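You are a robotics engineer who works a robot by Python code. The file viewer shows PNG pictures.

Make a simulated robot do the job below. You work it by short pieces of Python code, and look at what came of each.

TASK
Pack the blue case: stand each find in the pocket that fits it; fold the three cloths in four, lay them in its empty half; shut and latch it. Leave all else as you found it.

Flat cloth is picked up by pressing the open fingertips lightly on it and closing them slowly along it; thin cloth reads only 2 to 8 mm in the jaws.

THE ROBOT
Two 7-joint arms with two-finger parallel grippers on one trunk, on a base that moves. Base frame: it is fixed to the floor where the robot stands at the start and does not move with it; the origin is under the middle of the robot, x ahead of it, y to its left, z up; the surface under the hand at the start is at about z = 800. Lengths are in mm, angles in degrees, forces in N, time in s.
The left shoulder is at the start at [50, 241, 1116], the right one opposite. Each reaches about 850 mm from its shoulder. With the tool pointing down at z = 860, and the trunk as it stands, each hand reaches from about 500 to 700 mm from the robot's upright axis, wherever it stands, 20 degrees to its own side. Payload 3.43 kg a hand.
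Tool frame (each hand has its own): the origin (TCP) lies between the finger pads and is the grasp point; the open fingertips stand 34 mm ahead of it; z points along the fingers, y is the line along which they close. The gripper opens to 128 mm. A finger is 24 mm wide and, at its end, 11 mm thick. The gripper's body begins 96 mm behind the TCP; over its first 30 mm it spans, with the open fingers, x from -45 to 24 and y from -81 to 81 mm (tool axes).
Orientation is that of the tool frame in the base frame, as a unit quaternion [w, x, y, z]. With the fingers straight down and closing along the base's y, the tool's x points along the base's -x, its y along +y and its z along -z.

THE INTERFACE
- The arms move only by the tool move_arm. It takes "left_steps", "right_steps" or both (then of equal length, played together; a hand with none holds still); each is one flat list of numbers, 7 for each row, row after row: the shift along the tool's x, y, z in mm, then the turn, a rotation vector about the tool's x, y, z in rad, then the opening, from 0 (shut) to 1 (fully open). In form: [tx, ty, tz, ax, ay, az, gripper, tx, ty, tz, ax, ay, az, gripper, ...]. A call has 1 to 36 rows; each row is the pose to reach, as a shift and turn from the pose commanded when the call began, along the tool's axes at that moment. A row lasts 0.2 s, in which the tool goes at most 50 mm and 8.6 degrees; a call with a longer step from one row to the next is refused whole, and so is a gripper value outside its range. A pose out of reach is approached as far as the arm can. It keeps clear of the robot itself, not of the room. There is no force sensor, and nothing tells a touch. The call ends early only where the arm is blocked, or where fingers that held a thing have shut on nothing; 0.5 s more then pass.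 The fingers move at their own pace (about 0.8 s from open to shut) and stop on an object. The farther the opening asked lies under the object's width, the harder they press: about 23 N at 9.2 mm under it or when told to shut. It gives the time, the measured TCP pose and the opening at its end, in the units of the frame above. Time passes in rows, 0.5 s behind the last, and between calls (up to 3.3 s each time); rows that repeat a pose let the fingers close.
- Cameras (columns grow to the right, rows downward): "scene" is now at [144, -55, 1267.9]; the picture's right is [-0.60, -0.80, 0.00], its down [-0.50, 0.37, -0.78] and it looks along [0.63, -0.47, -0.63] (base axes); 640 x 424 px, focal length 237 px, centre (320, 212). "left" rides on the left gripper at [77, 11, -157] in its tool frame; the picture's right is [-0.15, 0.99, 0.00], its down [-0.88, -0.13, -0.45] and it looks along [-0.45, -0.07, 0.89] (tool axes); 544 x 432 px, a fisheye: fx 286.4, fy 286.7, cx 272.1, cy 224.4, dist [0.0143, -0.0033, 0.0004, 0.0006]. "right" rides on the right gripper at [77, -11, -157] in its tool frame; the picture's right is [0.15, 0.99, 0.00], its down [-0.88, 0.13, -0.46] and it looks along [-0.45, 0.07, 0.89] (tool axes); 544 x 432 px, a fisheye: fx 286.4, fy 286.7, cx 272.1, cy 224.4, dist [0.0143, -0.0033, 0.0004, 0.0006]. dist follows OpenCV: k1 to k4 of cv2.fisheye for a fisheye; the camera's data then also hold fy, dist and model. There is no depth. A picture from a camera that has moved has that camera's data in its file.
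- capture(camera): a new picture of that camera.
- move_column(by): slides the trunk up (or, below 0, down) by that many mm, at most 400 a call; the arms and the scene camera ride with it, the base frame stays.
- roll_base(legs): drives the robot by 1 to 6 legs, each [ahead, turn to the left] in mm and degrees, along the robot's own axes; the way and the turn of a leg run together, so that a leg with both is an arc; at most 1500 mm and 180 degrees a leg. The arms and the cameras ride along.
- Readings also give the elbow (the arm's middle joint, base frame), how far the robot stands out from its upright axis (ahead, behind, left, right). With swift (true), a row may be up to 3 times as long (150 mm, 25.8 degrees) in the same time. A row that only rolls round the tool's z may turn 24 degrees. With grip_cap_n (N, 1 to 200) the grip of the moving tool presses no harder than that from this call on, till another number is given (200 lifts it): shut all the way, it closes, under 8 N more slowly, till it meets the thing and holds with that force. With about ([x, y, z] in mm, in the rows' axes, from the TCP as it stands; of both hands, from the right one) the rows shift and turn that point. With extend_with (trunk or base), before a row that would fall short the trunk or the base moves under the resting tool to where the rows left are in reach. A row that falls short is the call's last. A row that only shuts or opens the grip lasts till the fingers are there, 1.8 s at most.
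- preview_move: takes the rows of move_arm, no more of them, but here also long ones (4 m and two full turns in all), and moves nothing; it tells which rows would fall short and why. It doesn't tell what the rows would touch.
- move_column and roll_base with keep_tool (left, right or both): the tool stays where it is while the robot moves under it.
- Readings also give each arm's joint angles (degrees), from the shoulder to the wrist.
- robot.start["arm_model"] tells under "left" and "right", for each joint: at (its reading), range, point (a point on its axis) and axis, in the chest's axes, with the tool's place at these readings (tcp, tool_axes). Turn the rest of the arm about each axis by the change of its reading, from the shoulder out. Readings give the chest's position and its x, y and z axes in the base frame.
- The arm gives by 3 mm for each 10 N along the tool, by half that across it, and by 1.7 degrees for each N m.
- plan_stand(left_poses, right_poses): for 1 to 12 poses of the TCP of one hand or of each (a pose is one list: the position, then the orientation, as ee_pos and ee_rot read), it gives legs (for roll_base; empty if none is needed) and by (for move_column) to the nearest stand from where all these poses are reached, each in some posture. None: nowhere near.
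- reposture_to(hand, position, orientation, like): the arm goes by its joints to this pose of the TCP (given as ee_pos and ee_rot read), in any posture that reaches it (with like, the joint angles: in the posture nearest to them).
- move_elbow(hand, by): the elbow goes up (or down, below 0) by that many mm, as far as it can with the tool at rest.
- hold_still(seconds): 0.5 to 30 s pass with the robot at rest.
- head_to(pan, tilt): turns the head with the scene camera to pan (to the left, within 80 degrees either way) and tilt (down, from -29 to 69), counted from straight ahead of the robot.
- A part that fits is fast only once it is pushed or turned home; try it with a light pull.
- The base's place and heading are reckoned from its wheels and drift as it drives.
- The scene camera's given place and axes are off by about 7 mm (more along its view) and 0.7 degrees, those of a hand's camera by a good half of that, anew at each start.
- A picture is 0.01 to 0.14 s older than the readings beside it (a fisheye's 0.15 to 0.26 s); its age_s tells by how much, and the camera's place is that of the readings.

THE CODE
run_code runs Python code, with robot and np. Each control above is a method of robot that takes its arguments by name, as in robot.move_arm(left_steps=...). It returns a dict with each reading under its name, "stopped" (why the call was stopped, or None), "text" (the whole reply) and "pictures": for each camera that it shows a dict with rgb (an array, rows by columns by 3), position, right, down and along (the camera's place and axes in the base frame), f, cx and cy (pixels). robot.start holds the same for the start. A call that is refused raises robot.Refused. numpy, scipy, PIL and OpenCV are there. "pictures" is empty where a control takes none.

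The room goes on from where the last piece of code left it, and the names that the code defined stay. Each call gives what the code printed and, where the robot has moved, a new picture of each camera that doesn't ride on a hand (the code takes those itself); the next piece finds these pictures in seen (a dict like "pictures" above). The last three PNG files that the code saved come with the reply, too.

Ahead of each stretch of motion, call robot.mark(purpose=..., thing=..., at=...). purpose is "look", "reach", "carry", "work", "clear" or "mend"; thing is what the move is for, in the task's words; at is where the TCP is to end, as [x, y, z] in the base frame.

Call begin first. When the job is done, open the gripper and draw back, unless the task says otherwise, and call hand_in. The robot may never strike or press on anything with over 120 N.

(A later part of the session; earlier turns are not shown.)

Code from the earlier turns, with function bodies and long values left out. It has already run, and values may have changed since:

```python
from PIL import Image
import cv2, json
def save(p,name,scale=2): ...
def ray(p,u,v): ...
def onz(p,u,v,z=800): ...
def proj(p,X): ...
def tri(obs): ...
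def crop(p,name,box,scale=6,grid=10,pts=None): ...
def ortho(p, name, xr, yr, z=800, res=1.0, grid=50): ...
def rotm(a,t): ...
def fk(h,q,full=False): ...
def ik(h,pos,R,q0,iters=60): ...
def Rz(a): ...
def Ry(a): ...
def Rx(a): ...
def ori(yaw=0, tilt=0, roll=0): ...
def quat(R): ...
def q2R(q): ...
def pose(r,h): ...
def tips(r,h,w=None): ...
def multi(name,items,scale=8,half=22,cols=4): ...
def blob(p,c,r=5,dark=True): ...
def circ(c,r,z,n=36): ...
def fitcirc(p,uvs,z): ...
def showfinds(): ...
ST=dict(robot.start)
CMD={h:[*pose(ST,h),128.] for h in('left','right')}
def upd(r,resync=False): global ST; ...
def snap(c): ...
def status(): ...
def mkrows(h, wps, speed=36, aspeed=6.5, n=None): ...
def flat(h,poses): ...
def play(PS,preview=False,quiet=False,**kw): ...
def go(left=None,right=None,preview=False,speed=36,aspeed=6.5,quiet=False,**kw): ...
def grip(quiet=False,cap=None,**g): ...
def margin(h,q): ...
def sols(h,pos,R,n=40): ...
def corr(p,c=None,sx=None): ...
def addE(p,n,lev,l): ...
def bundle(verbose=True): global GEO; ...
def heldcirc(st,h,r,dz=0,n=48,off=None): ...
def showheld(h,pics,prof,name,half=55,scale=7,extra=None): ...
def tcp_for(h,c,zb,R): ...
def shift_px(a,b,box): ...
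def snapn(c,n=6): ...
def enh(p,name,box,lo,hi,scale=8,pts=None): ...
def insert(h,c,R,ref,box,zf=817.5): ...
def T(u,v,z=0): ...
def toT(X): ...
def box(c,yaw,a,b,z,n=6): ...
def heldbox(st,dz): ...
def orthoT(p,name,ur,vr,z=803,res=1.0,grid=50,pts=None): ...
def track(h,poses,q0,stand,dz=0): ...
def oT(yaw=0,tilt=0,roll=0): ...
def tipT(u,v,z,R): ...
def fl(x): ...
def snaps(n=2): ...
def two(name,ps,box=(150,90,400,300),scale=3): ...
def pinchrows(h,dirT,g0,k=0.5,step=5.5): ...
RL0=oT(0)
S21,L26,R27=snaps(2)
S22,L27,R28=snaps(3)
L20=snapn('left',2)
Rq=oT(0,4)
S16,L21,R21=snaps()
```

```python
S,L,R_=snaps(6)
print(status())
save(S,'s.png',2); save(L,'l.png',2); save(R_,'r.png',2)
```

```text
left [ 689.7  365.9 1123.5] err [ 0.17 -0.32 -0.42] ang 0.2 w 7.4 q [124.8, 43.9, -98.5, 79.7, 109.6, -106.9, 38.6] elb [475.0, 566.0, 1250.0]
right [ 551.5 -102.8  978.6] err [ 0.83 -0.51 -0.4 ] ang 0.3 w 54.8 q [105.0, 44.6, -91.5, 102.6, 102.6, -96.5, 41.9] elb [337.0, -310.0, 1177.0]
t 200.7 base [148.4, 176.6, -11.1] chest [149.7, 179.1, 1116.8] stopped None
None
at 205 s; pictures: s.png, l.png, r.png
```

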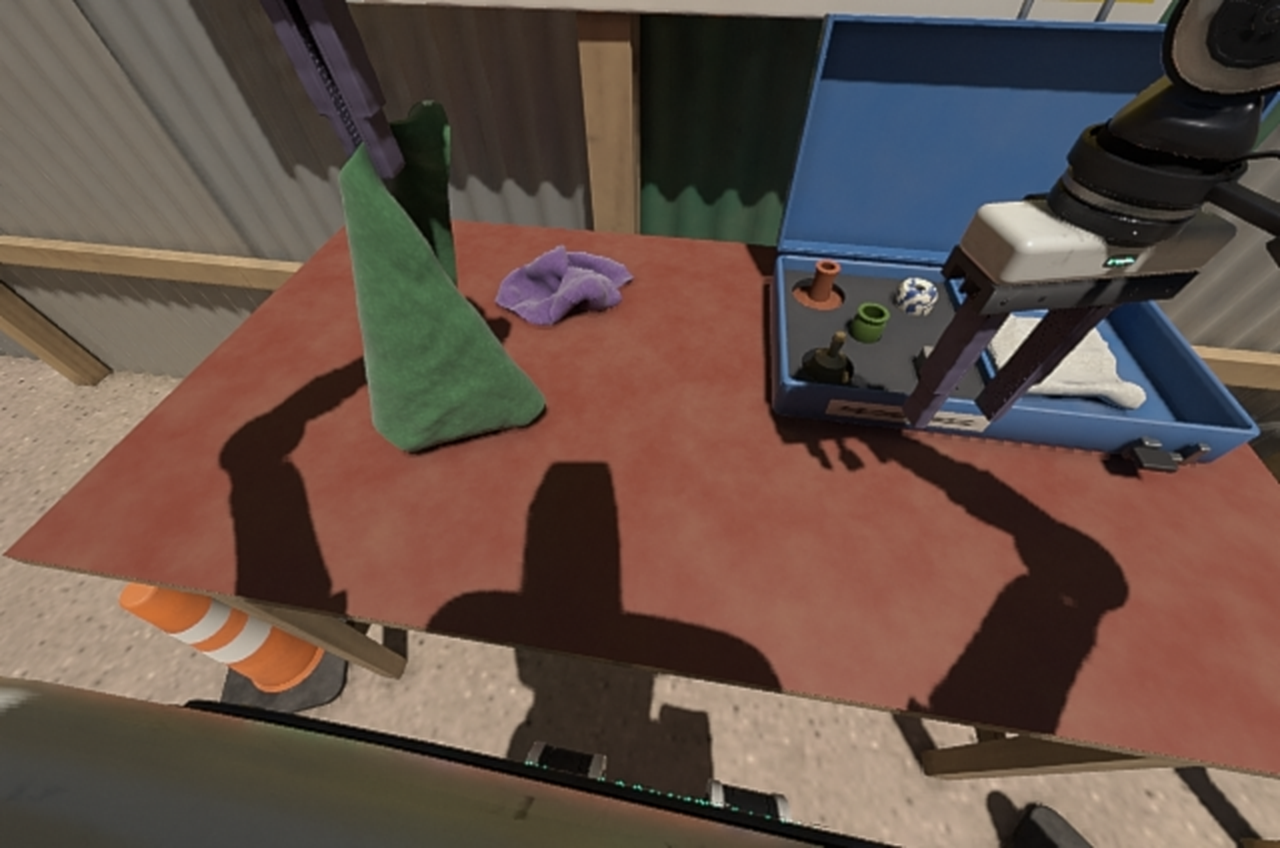

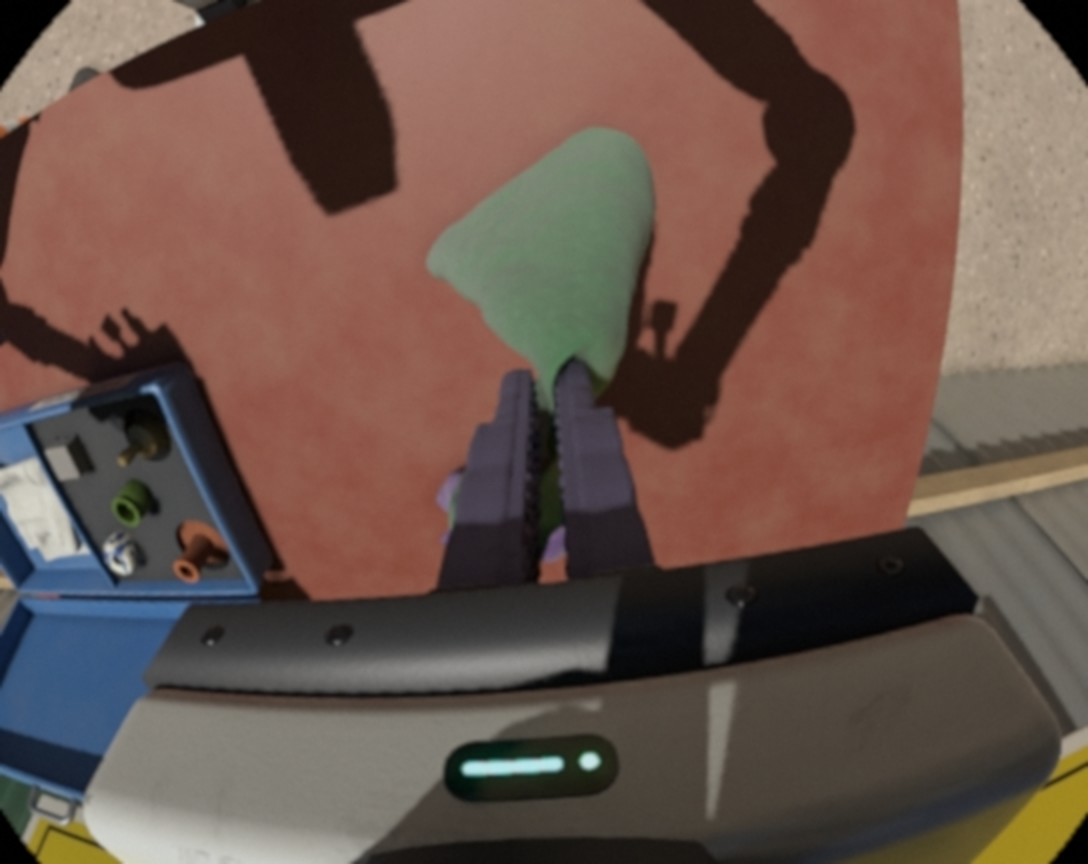

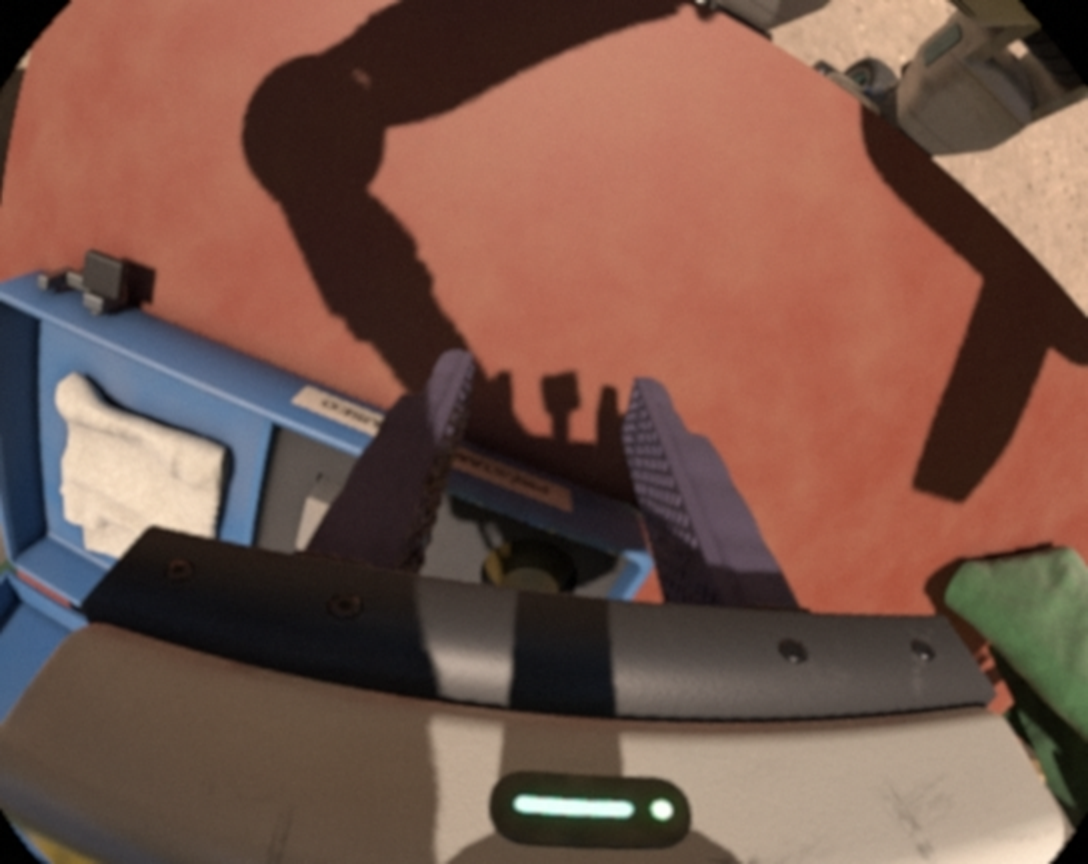

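```python
crop(S,'s.png',(140,30,300,240),5,20)
crop(L,'l.png',(190,40,360,300),4,20)
crop(R_,'r.png',(440,250,544,432),5,20)
```

```text
at 205 s; pictures: s.png, l.png, r.png
```

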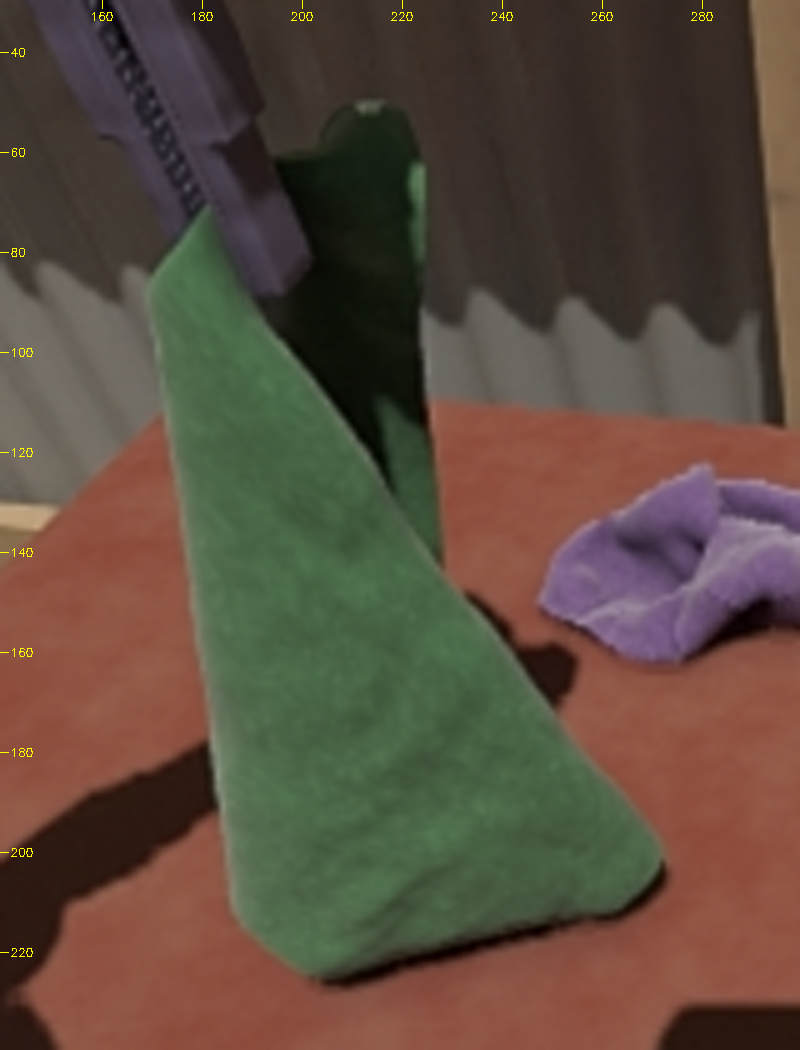

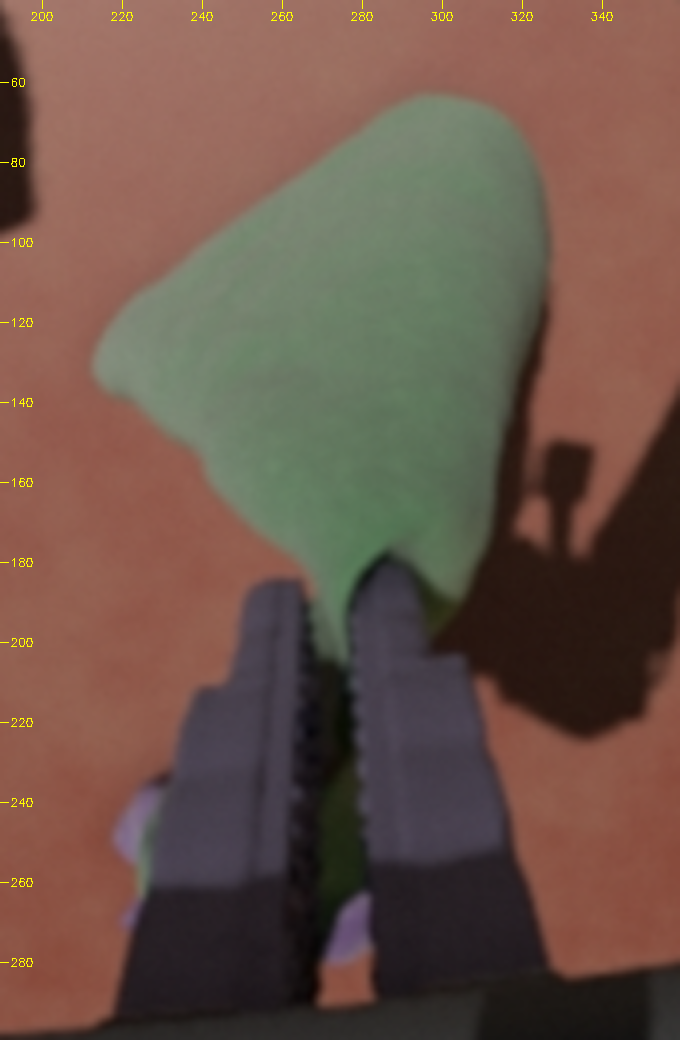

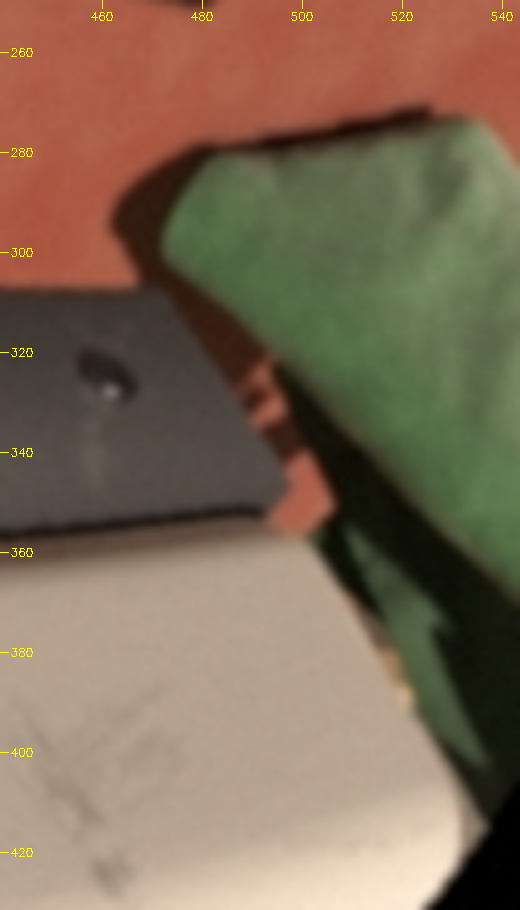

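```python
Sc,Lc,Rc=corr(S),corr(L),corr(R_)
for px in [(187,212),(205,225),(260,212),(272,202),(227,140)]:
    print(px,toT(onz(Sc,*px,803)).round(0))
for px in [(213,131),(222,115),(290,64),(318,70),(326,105)]:
    print('L',px,toT(onz(Lc,*px,803)).round(0))
for px in [(472,298),(482,280),(533,273)]:
    print('R',px,toT(onz(Rc,*px,803)).round(0))
X,e=tri([(Sc,272,202),(Lc,213,131),(Rc,472,298)]);print(toT(X).round(0),e)
X,e=tri([(Sc,205,224),(Lc,295,64),(Rc,533,273)]);print(toT(X).round(0),e)
X,e=tri([(Sc,169,87),(Lc,304,189)]);print(toT(X).round(0),e)
X,e=tri([(Sc,223,63),(Lc,225,250)]);print(toT(X).round(0),e)
print(toT(np.array(Sc['position'])))
orthoT(S,'s.png',(380,1000),(100,700),803,0.8)
```

```text
(187, 212) [573. 591. 803.]
(205, 225) [542. 529. 803.]
(260, 212) [599. 413. 803.]
(272, 202) [635. 393. 803.]
(227, 140) [870. 610. 803.]
L (213, 131) [621. 376. 803.]
L (222, 115) [597. 397. 803.]
L (290, 64) [529. 518. 803.]
L (318, 70) [543. 561. 803.]
L (326, 105) [602. 569. 803.]
R (472, 298) [637. 429. 803.]
R (482, 280) [597. 417. 803.]
R (533, 273) [533. 561. 803.]
[618. 383. 831.] [4.7, 2.1, 6.5]
[531. 521. 824.] [4.4, 3.4, 1.3]
[ 613.  501. 1091.] [5.1, 5.1]
[ 655.  431. 1108.] [4.2, 4.2]
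[ 265.34  212.03 1258.01]
at 205 s; pictures: s.png
```

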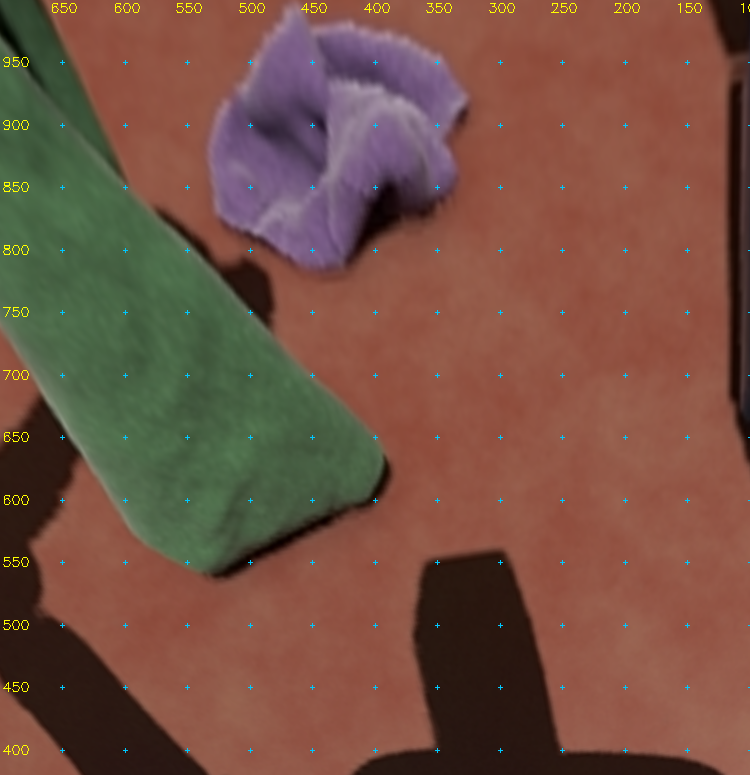

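```python
two('s.png',[S21,S22,S],(140,20,400,260),2)
two('l.png',[L26,L27,L],(170,30,380,330),2.5)
two('r.png',[R27,R28,R_],(380,200,544,432),3)
for p in (L26,L27,L): print(toT(np.array(p['position'])).round(0))
```

```text
[ 431.  558. 1026.]
[ 562.  467. 1041.]
[ 531.  486. 1275.]
at 205 s; pictures: s.png, l.png, r.png
```

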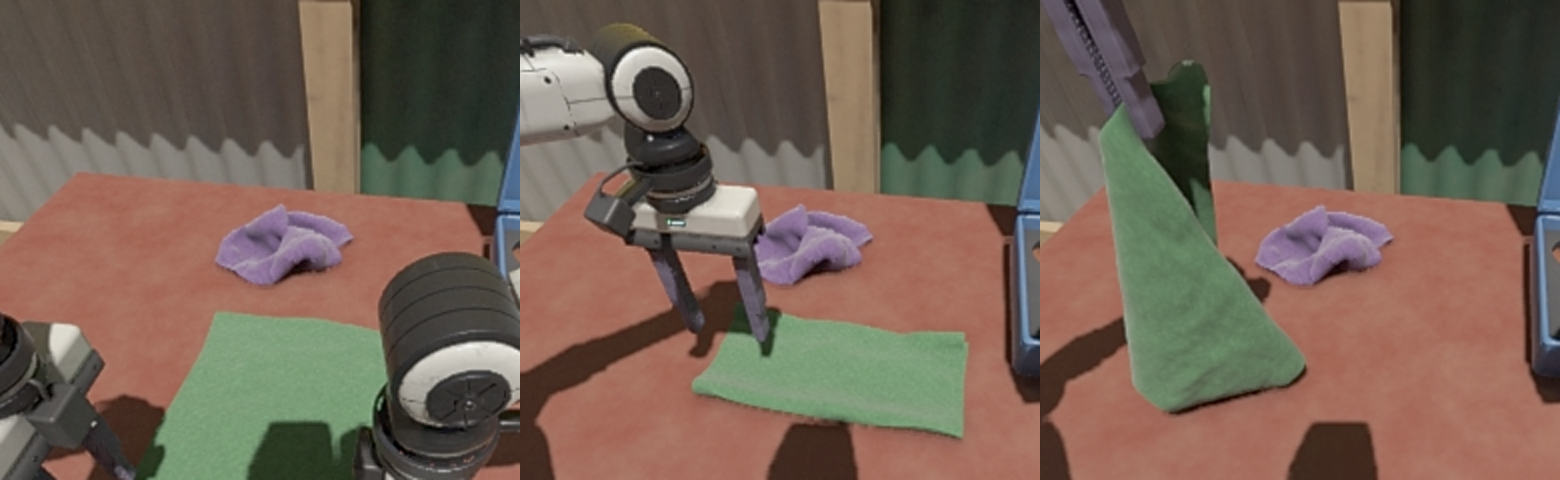

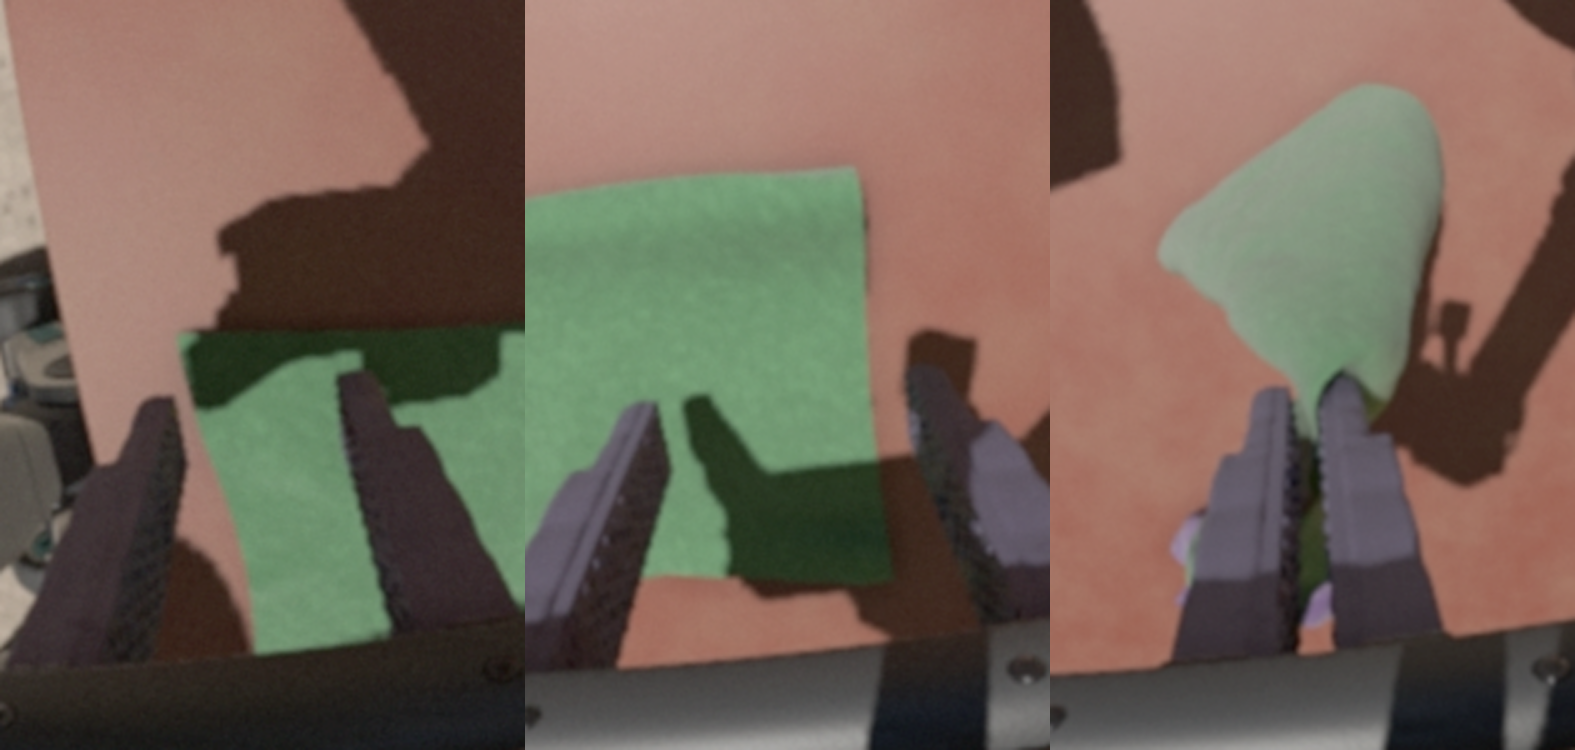

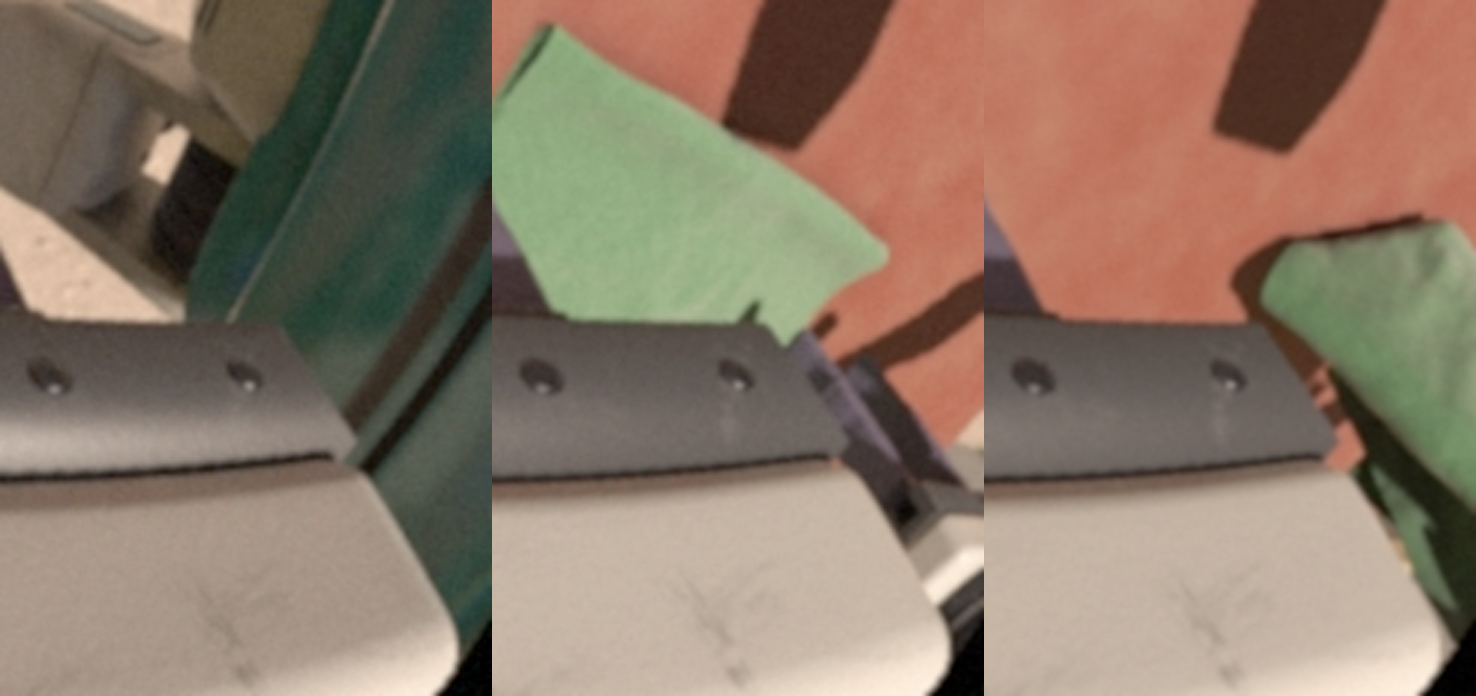

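```python
Rq=oT(35,15,35);pq=tipT(590,140,950,Rq)
go(right=[(pq,Rq,60)],preview=True)
robot.mark(purpose='look',thing='green cloth',at=fl(pq))
go(right=[(pq,Rq,60)])
S,L,R_=snaps(4)
save(R_,'r.png',2)
```

```text
7 rows; every row is in reach
left [ 689.6  366.3 1123.8] err [ 0.07  0.08 -0.12] ang 0.2 w 7.4 q [125.0, 43.8, -98.4, 79.4, 109.6, -107.1, 38.5] elb [475.0, 566.0, 1249.0]
right [607.8  19.6 976.6] err [ 0.9 -0.4 -0.3] ang 0.1 w 60.8 q [89.0, 37.6, -79.7, 85.9, 120.3, -79.3, 6.7] elb [373.0, -287.0, 1114.0]
t 206.7 base [148.4, 176.6, -11.1] chest [149.7, 179.1, 1114.9] stopped None
at 207 s; pictures: scene, r.png
```

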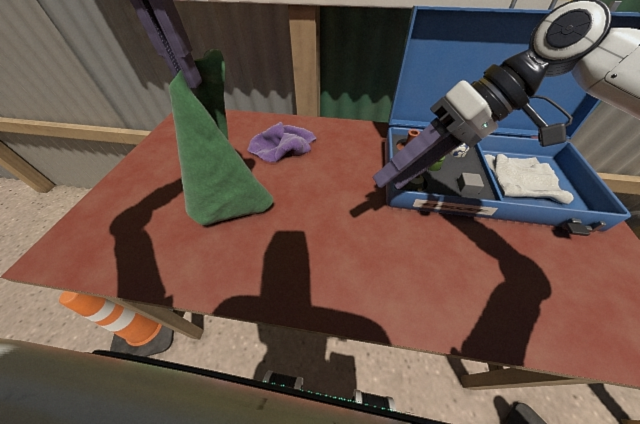

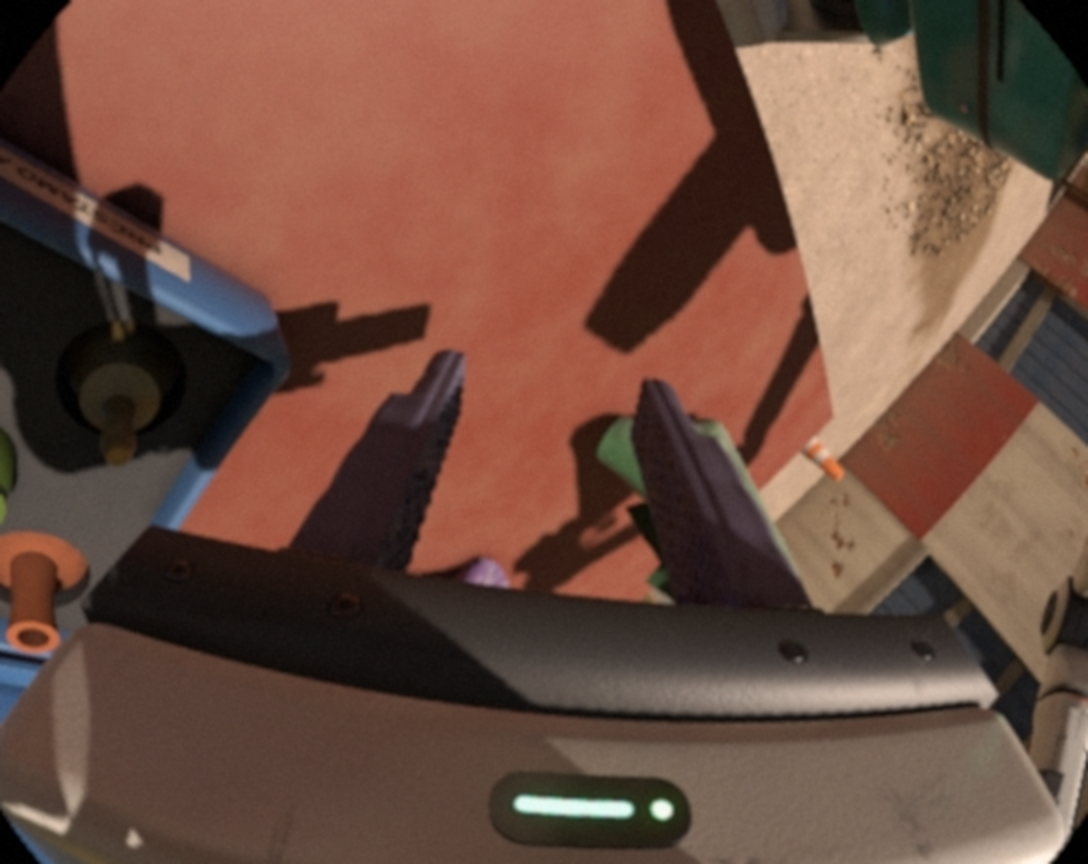

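```python
orthoT(R_,'r.png',(450,950),(250,750),802,0.7)
crop(R_,'l.png',(240,190,420,320),6,20)
def camat(h,pos,R,base):
    # camera dict for hand pose, from a stored picture 'base' taken at the present pose
    p0,R0_=pose(ST,h)[:2]
    q=dict(base);M=R@R0_.T
    q['position']=list(pos+M@(np.array(base['position'])-p0))
    for k in('right','down','along'): q[k]=list(M@np.array(base[k]))
    return q
pts=np.array([T(622,475,1092),T(700,470,1090),T(618,383,825),T(531,521,820),T(700,480,810)])
for (u,v,z,y,t,r) in [(590,140,950,35,15,35),(600,150,950,0,25,45),(620,150,950,0,35,50),(620,170,930,60,55,20),(640,170,950,20,45,45),(640,170,950,30,55,45)]:
    Rq=oT(y,t,r);pq=tipT(u,v,z,Rq);q=camat('right',pq,Rq,corr(R_))
    print((u,v,z,y,t,r),toT(np.array(q['position'])).round(0),proj(q,pts).round(0).tolist())
```

```text
(590, 140, 950, 35, 15, 35) [ 568.  -18. 1073.] [[408.0, 347.0], [370.0, 375.0], [297.0, 219.0], [354.0, 209.0], [284.0, 257.0]]
(600, 150, 950, 0, 25, 45) [ 481.    9. 1032.] [[463.0, 242.0], [428.0, 269.0], [329.0, 123.0], [393.0, 90.0], [330.0, 154.0]]
(620, 150, 950, 0, 35, 50) [ 496.   -1. 1000.] [[446.0, 233.0], [408.0, 255.0], [330.0, 99.0], [395.0, 74.0], [322.0, 129.0]]
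(620, 170, 930, 60, 55, 20) [593. -26. 969.] [[306.0, 320.0], [262.0, 322.0], [292.0, 155.0], [342.0, 171.0], [253.0, 169.0]]
(640, 170, 950, 20, 45, 45) [557. -10. 986.] [[397.0, 268.0], [355.0, 283.0], [319.0, 112.0], [380.0, 107.0], [294.0, 141.0]]
(640, 170, 950, 30, 55, 45) [585. -24. 962.] [[353.0, 269.0], [311.0, 278.0], [305.0, 109.0], [359.0, 113.0], [270.0, 131.0]]
at 207 s; pictures: r.png, l.png
```

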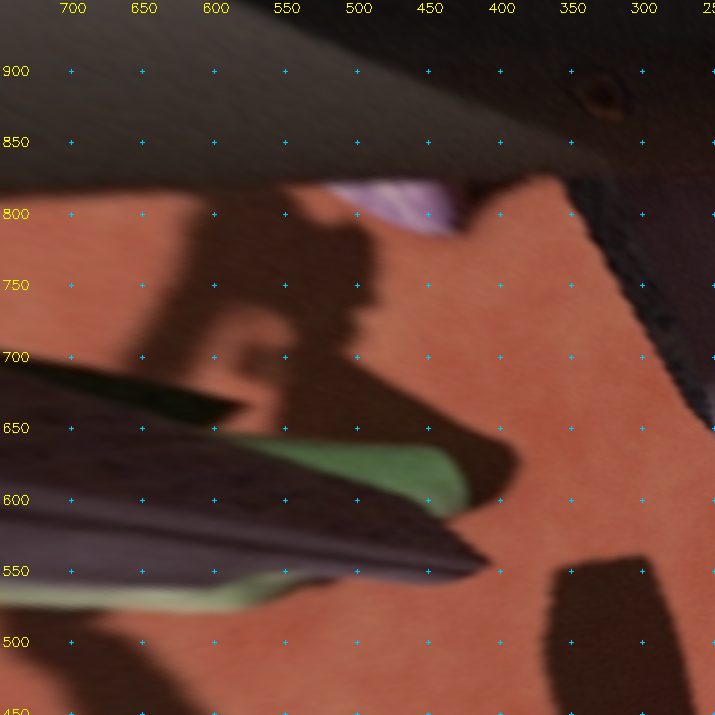

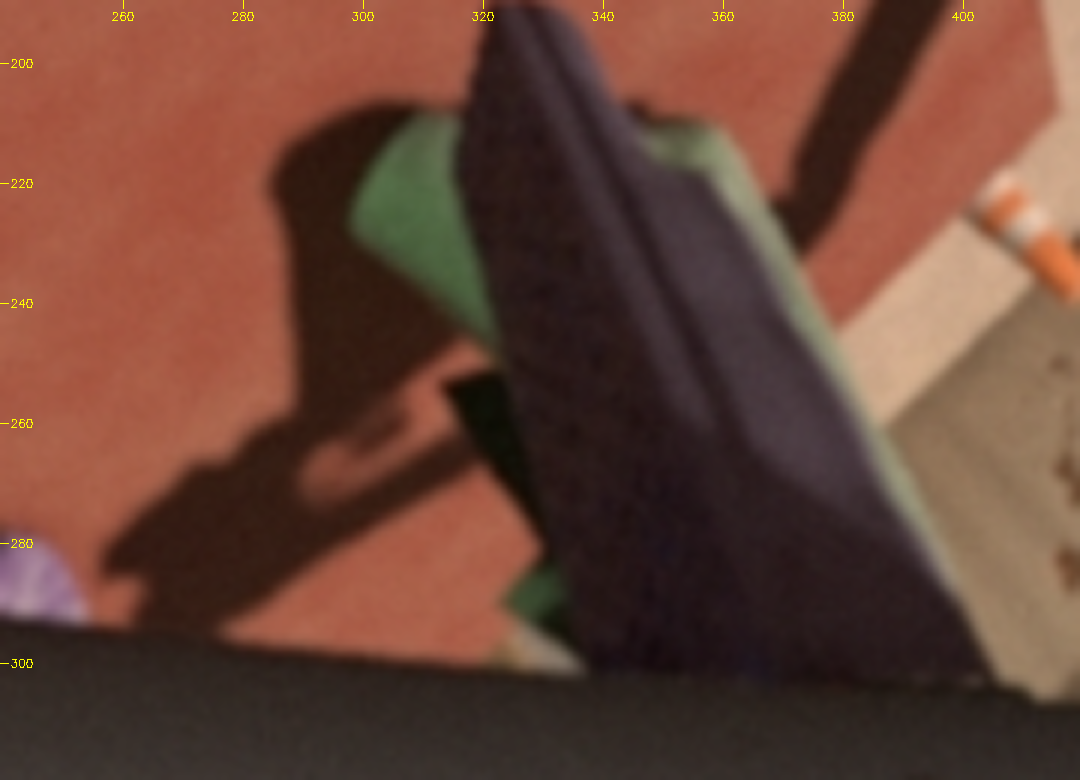

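```python
Rq=oT(12,42,50);pq=tipT(690,180,965,Rq);q=camat('right',pq,Rq,corr(R_))
print(toT(np.array(q['position'])).round(0),proj(q,pts).round(0).tolist())
r=go(right=[(pq,Rq,46)],preview=True)
if 'every row' in r['text']:
    robot.mark(purpose='look',thing='green cloth',at=fl(pq))
    go(right=[(pq,Rq,46)])
    S,L,R_=snaps(4)
    save(R_,'r.png',2)
```

```text
[595.   5. 999.] [[435.0, 232.0], [392.0, 252.0], [339.0, 71.0], [398.0, 67.0], [313.0, 109.0]]
6 rows; every row is in reach
left [ 689.6  366.4 1123.8] err [ 0.07  0.18 -0.12] ang 0.3 w 7.4 q [124.9, 43.9, -98.4, 79.6, 109.6, -107.0, 38.6] elb [475.0, 566.0, 1249.0]
right [697.6  36.8 980.6] err [ 0.83 -0.19 -0.64] ang 0.3 w 46.0 q [75.2, 41.9, -72.6, 89.9, 115.3, -45.5, -1.6] elb [349.0, -302.0, 1060.0]
t 208.5 base [148.4, 176.6, -11.1] chest [149.6, 179.1, 1116.3] stopped None
at 208 s; pictures: scene, r.png
```

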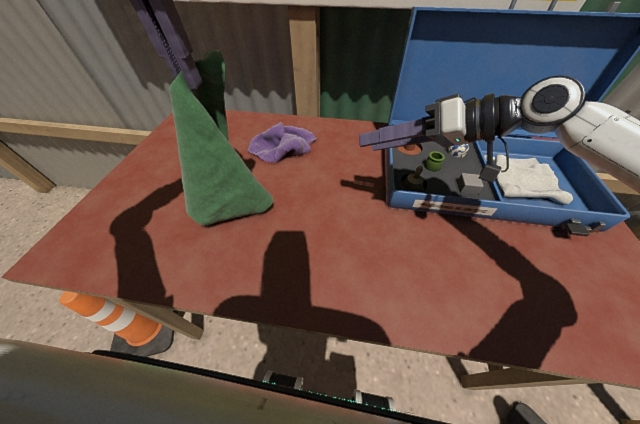

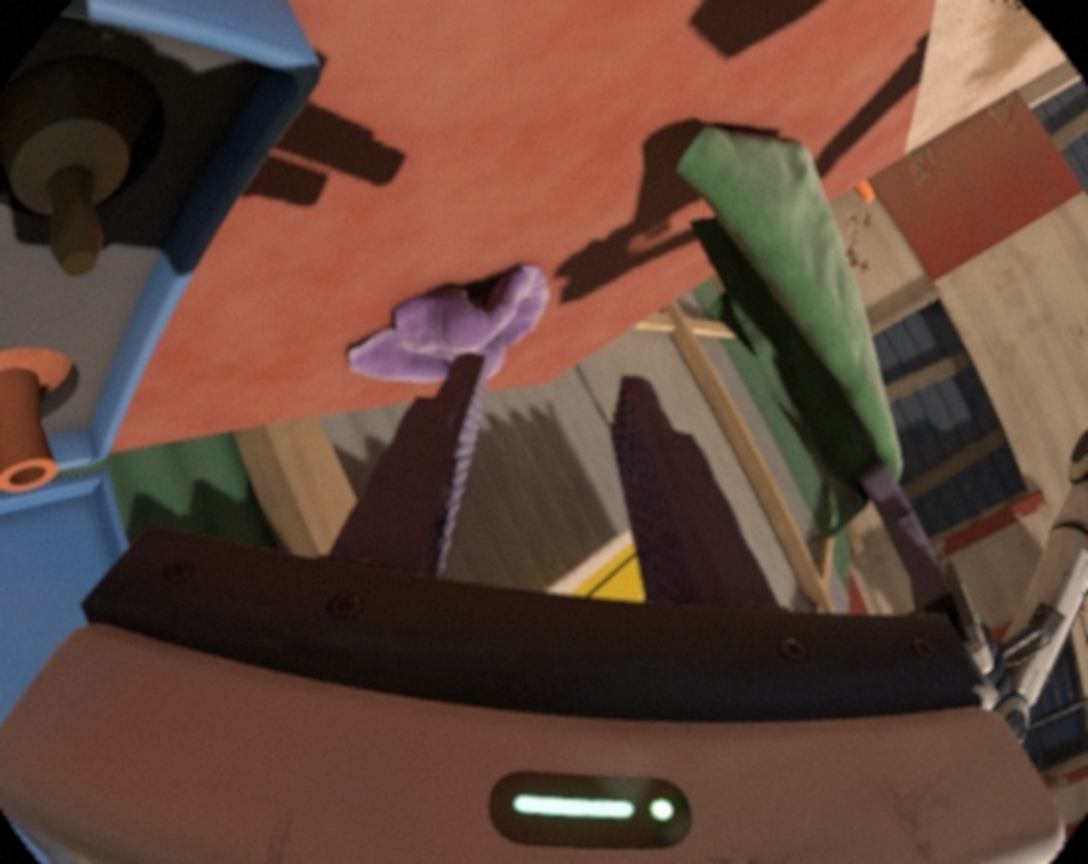

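```python
def vview(p,name,target,f=900,size=(800,900),gamma=0.6,pts=None):
    # upright pinhole view from camera p toward target (base frame)
    q=corr(p);o=np.array(q['position']);a=np.array(target)-o;a/=np.linalg.norm(a)
    r=np.cross(a,[0,0,1.]);r/=np.linalg.norm(r);d=np.cross(a,r)
    W,H=size;x,y=np.meshgrid(np.arange(W)-W/2,np.arange(H)-H/2)
    X=o+(a*f+x[...,None]*r+y[...,None]*d)
    uv=proj(q,X).astype(np.float32)
    im=cv2.remap(p['rgb'],uv[...,0],uv[...,1],cv2.INTER_CUBIC)
    im=(255*(im/255.)**gamma).astype(np.uint8)
    V=dict(position=o,right=r,down=d,along=a,f=f,cx=W/2,cy=H/2,rgb=im)
    im=im.copy()
    for xx in range(0,W,100): cv2.putText(im,str(xx),(xx-10,12),0,0.4,(255,255,0),1);cv2.line(im,(xx,14),(xx,22),(255,255,0),1)
    for yy in range(100,H,100): cv2.putText(im,str(yy),(10,yy+4),0,0.4,(255,255,0),1);cv2.line(im,(0,yy),(8,yy),(255,255,0),1)
    if pts is not None:
        for a_ in proj(V,np.array(pts)): cv2.circle(im,(int(a_[0]),int(a_[1])),3,(255,0,0),-1)
    if name: Image.fromarray(im).save(name)
    return V
S,L,R_=snaps(8)
VR=vview(R_,'r.png',T(630,470,950),f=1150,size=(700,900))
VS=vview(S,'s.png',T(630,470,960),f=1150,size=(700,900))
```

```text
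at 208 s; pictures: r.png, s.png
```

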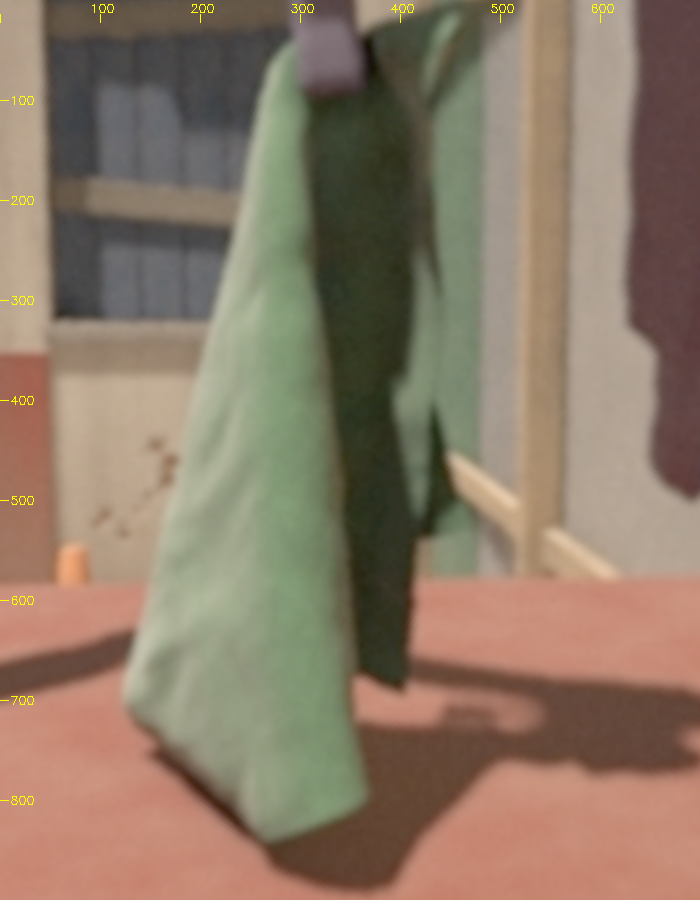

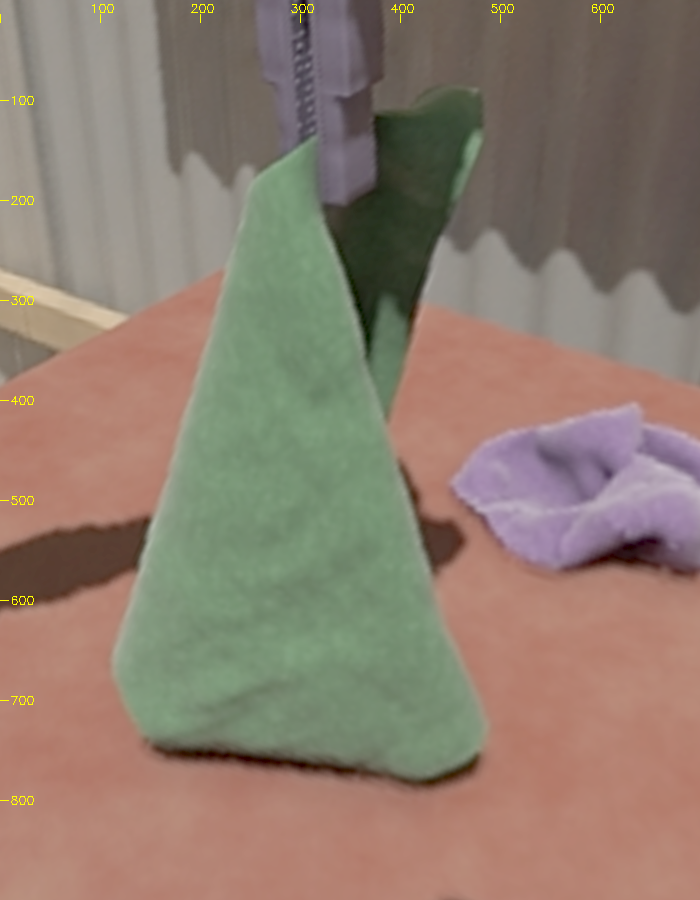

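```python
Rq0=oT(35,15,35);q0=camat('right',tipT(590,140,950,Rq0),Rq0,corr(R_))
X,e=tri([(q0,313.3,253.5),(VR,405,692)]);print('dark corner',toT(X).round(0),e, proj(VS,X).round(0))
X,e=tri([(q0,297.5,227),(VR,368,797),(VS,485,740)]);print('cone tip',toT(X).round(0),e)
X,e=tri([(VR,270,842),(VS,425,780)]);print('hem',toT(X).round(0),e)
X,e=tri([(VR,125,700),(VS,150,745)]);print('hem2',toT(X).round(0),e)
for a,b in [((440,100),(465,195)),((460,20),(478,130)),((480,0),(455,90)),((435,300),(415,330))]:
    X,e=tri([(VR,*a),(VS,*b)]);print(a,b,toT(X).round(0),e)
VR2=vview(R_,'r.png',T(650,470,1080),f=2200,size=(800,700),gamma=0.5)
VS2=vview(S,'s.png',T(650,470,1080),f=2200,size=(800,700),gamma=0.5)
crop(L,'l.png',(200,140,340,300),6,20)
```

```text
dark corner [656. 514. 833.] [2.2, 2.2] [313. 592.]
cone tip [625. 384. 835.] [1.9, 6.1, 7.9]
hem [595. 400. 815.] [1.8, 1.8]
hem2 [528. 517. 829.] [4.1, 4.1]
(440, 100) (465, 195) [ 661.  434. 1083.] [0.2, 0.2]
(460, 20) (478, 130) [ 667.  432. 1110.] [1.1, 1.1]
(480, 0) (455, 90) [ 677.  449. 1121.] [1.7, 1.7]
(435, 300) (415, 330) [ 663.  458. 1011.] [1.1, 1.1]
at 208 s; pictures: r.png, s.png, l.png
```

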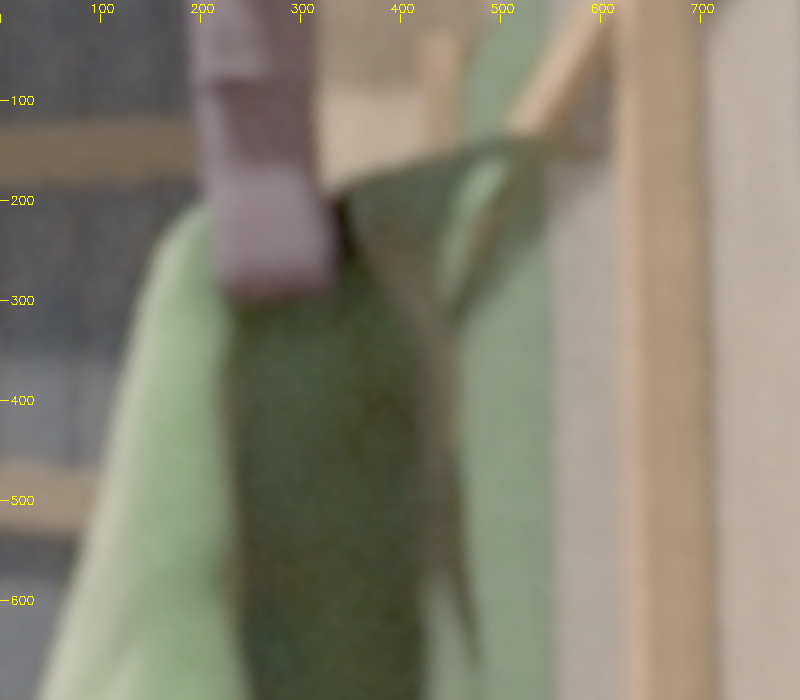

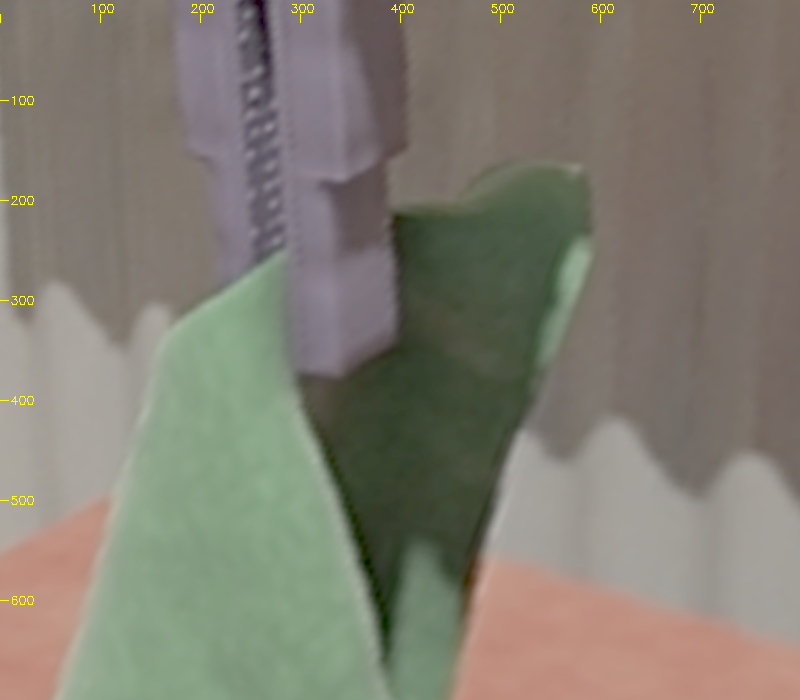

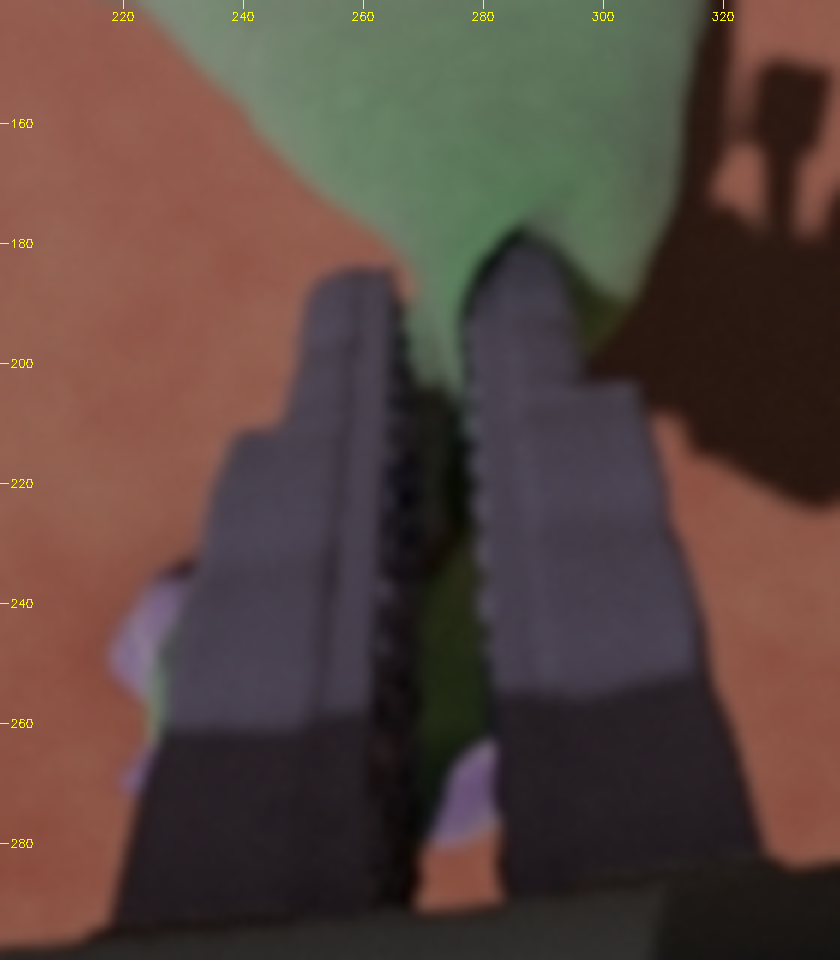

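```python
RLq=oT(-90,35,10);pL=tipT(610,420,1165,RLq)
RRq=oT(90,60,0);pR=tipT(615,180,935,RRq)
r=go(left=[(tipT(618,460,1145,oT(-25,12,3)),oT(-25,12,3),0),(pL,RLq,0)],right=[(pR,RRq,56)],preview=True)
print(CMD['left'][2])
print([(j['range']) for j in robot.start['arm_model']['left']['joints']] if 'joints' in robot.start['arm_model']['left'] else robot.start['arm_model']['left'].keys())
```

```text
15 rows; every row is in reach
0.0
dict_keys(['at', 'range', 'point', 'axis', 'slides', 'tcp', 'tool_axes'])
at 208 s; pictures: scene
```

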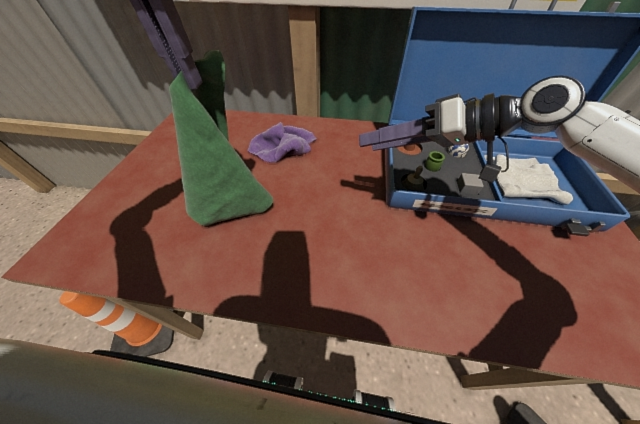

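```python
robot.mark(purpose='mend',thing='green cloth',at=fl(pL))
go(left=[(tipT(618,460,1145,oT(-25,12,3)),oT(-25,12,3),0),(pL,RLq,0)],right=[(pR,RRq,56)])
S,L,R_=snaps(6)
VR=vview(R_,'r.png',T(610,420,970),f=900,size=(700,900))
VS=vview(S,'s.png',T(610,420,990),f=900,size=(700,900))
save(L,'l.png',2)
```

```text
left [ 668.4  333.5 1192.9] err [0.1  0.02 0.47] ang 0.4 w 7.8 q [116.9, 56.2, -78.2, 81.3, 124.4, -95.9, -46.3] elb [455.0, 617.0, 1206.0]
right [631.5  46.7 951.9] err [ 0.09 -0.29 -0.1 ] ang 0.2 w 56.0 q [66.3, 41.8, -64.2, 91.0, 120.0, -60.5, -57.1] elb [338.0, -300.0, 1027.0]
t 211.9 base [148.4, 176.6, -11.1] chest [149.5, 179.1, 1116.7] stopped None
at 213 s; pictures: scene, r.png, s.png, l.png
```

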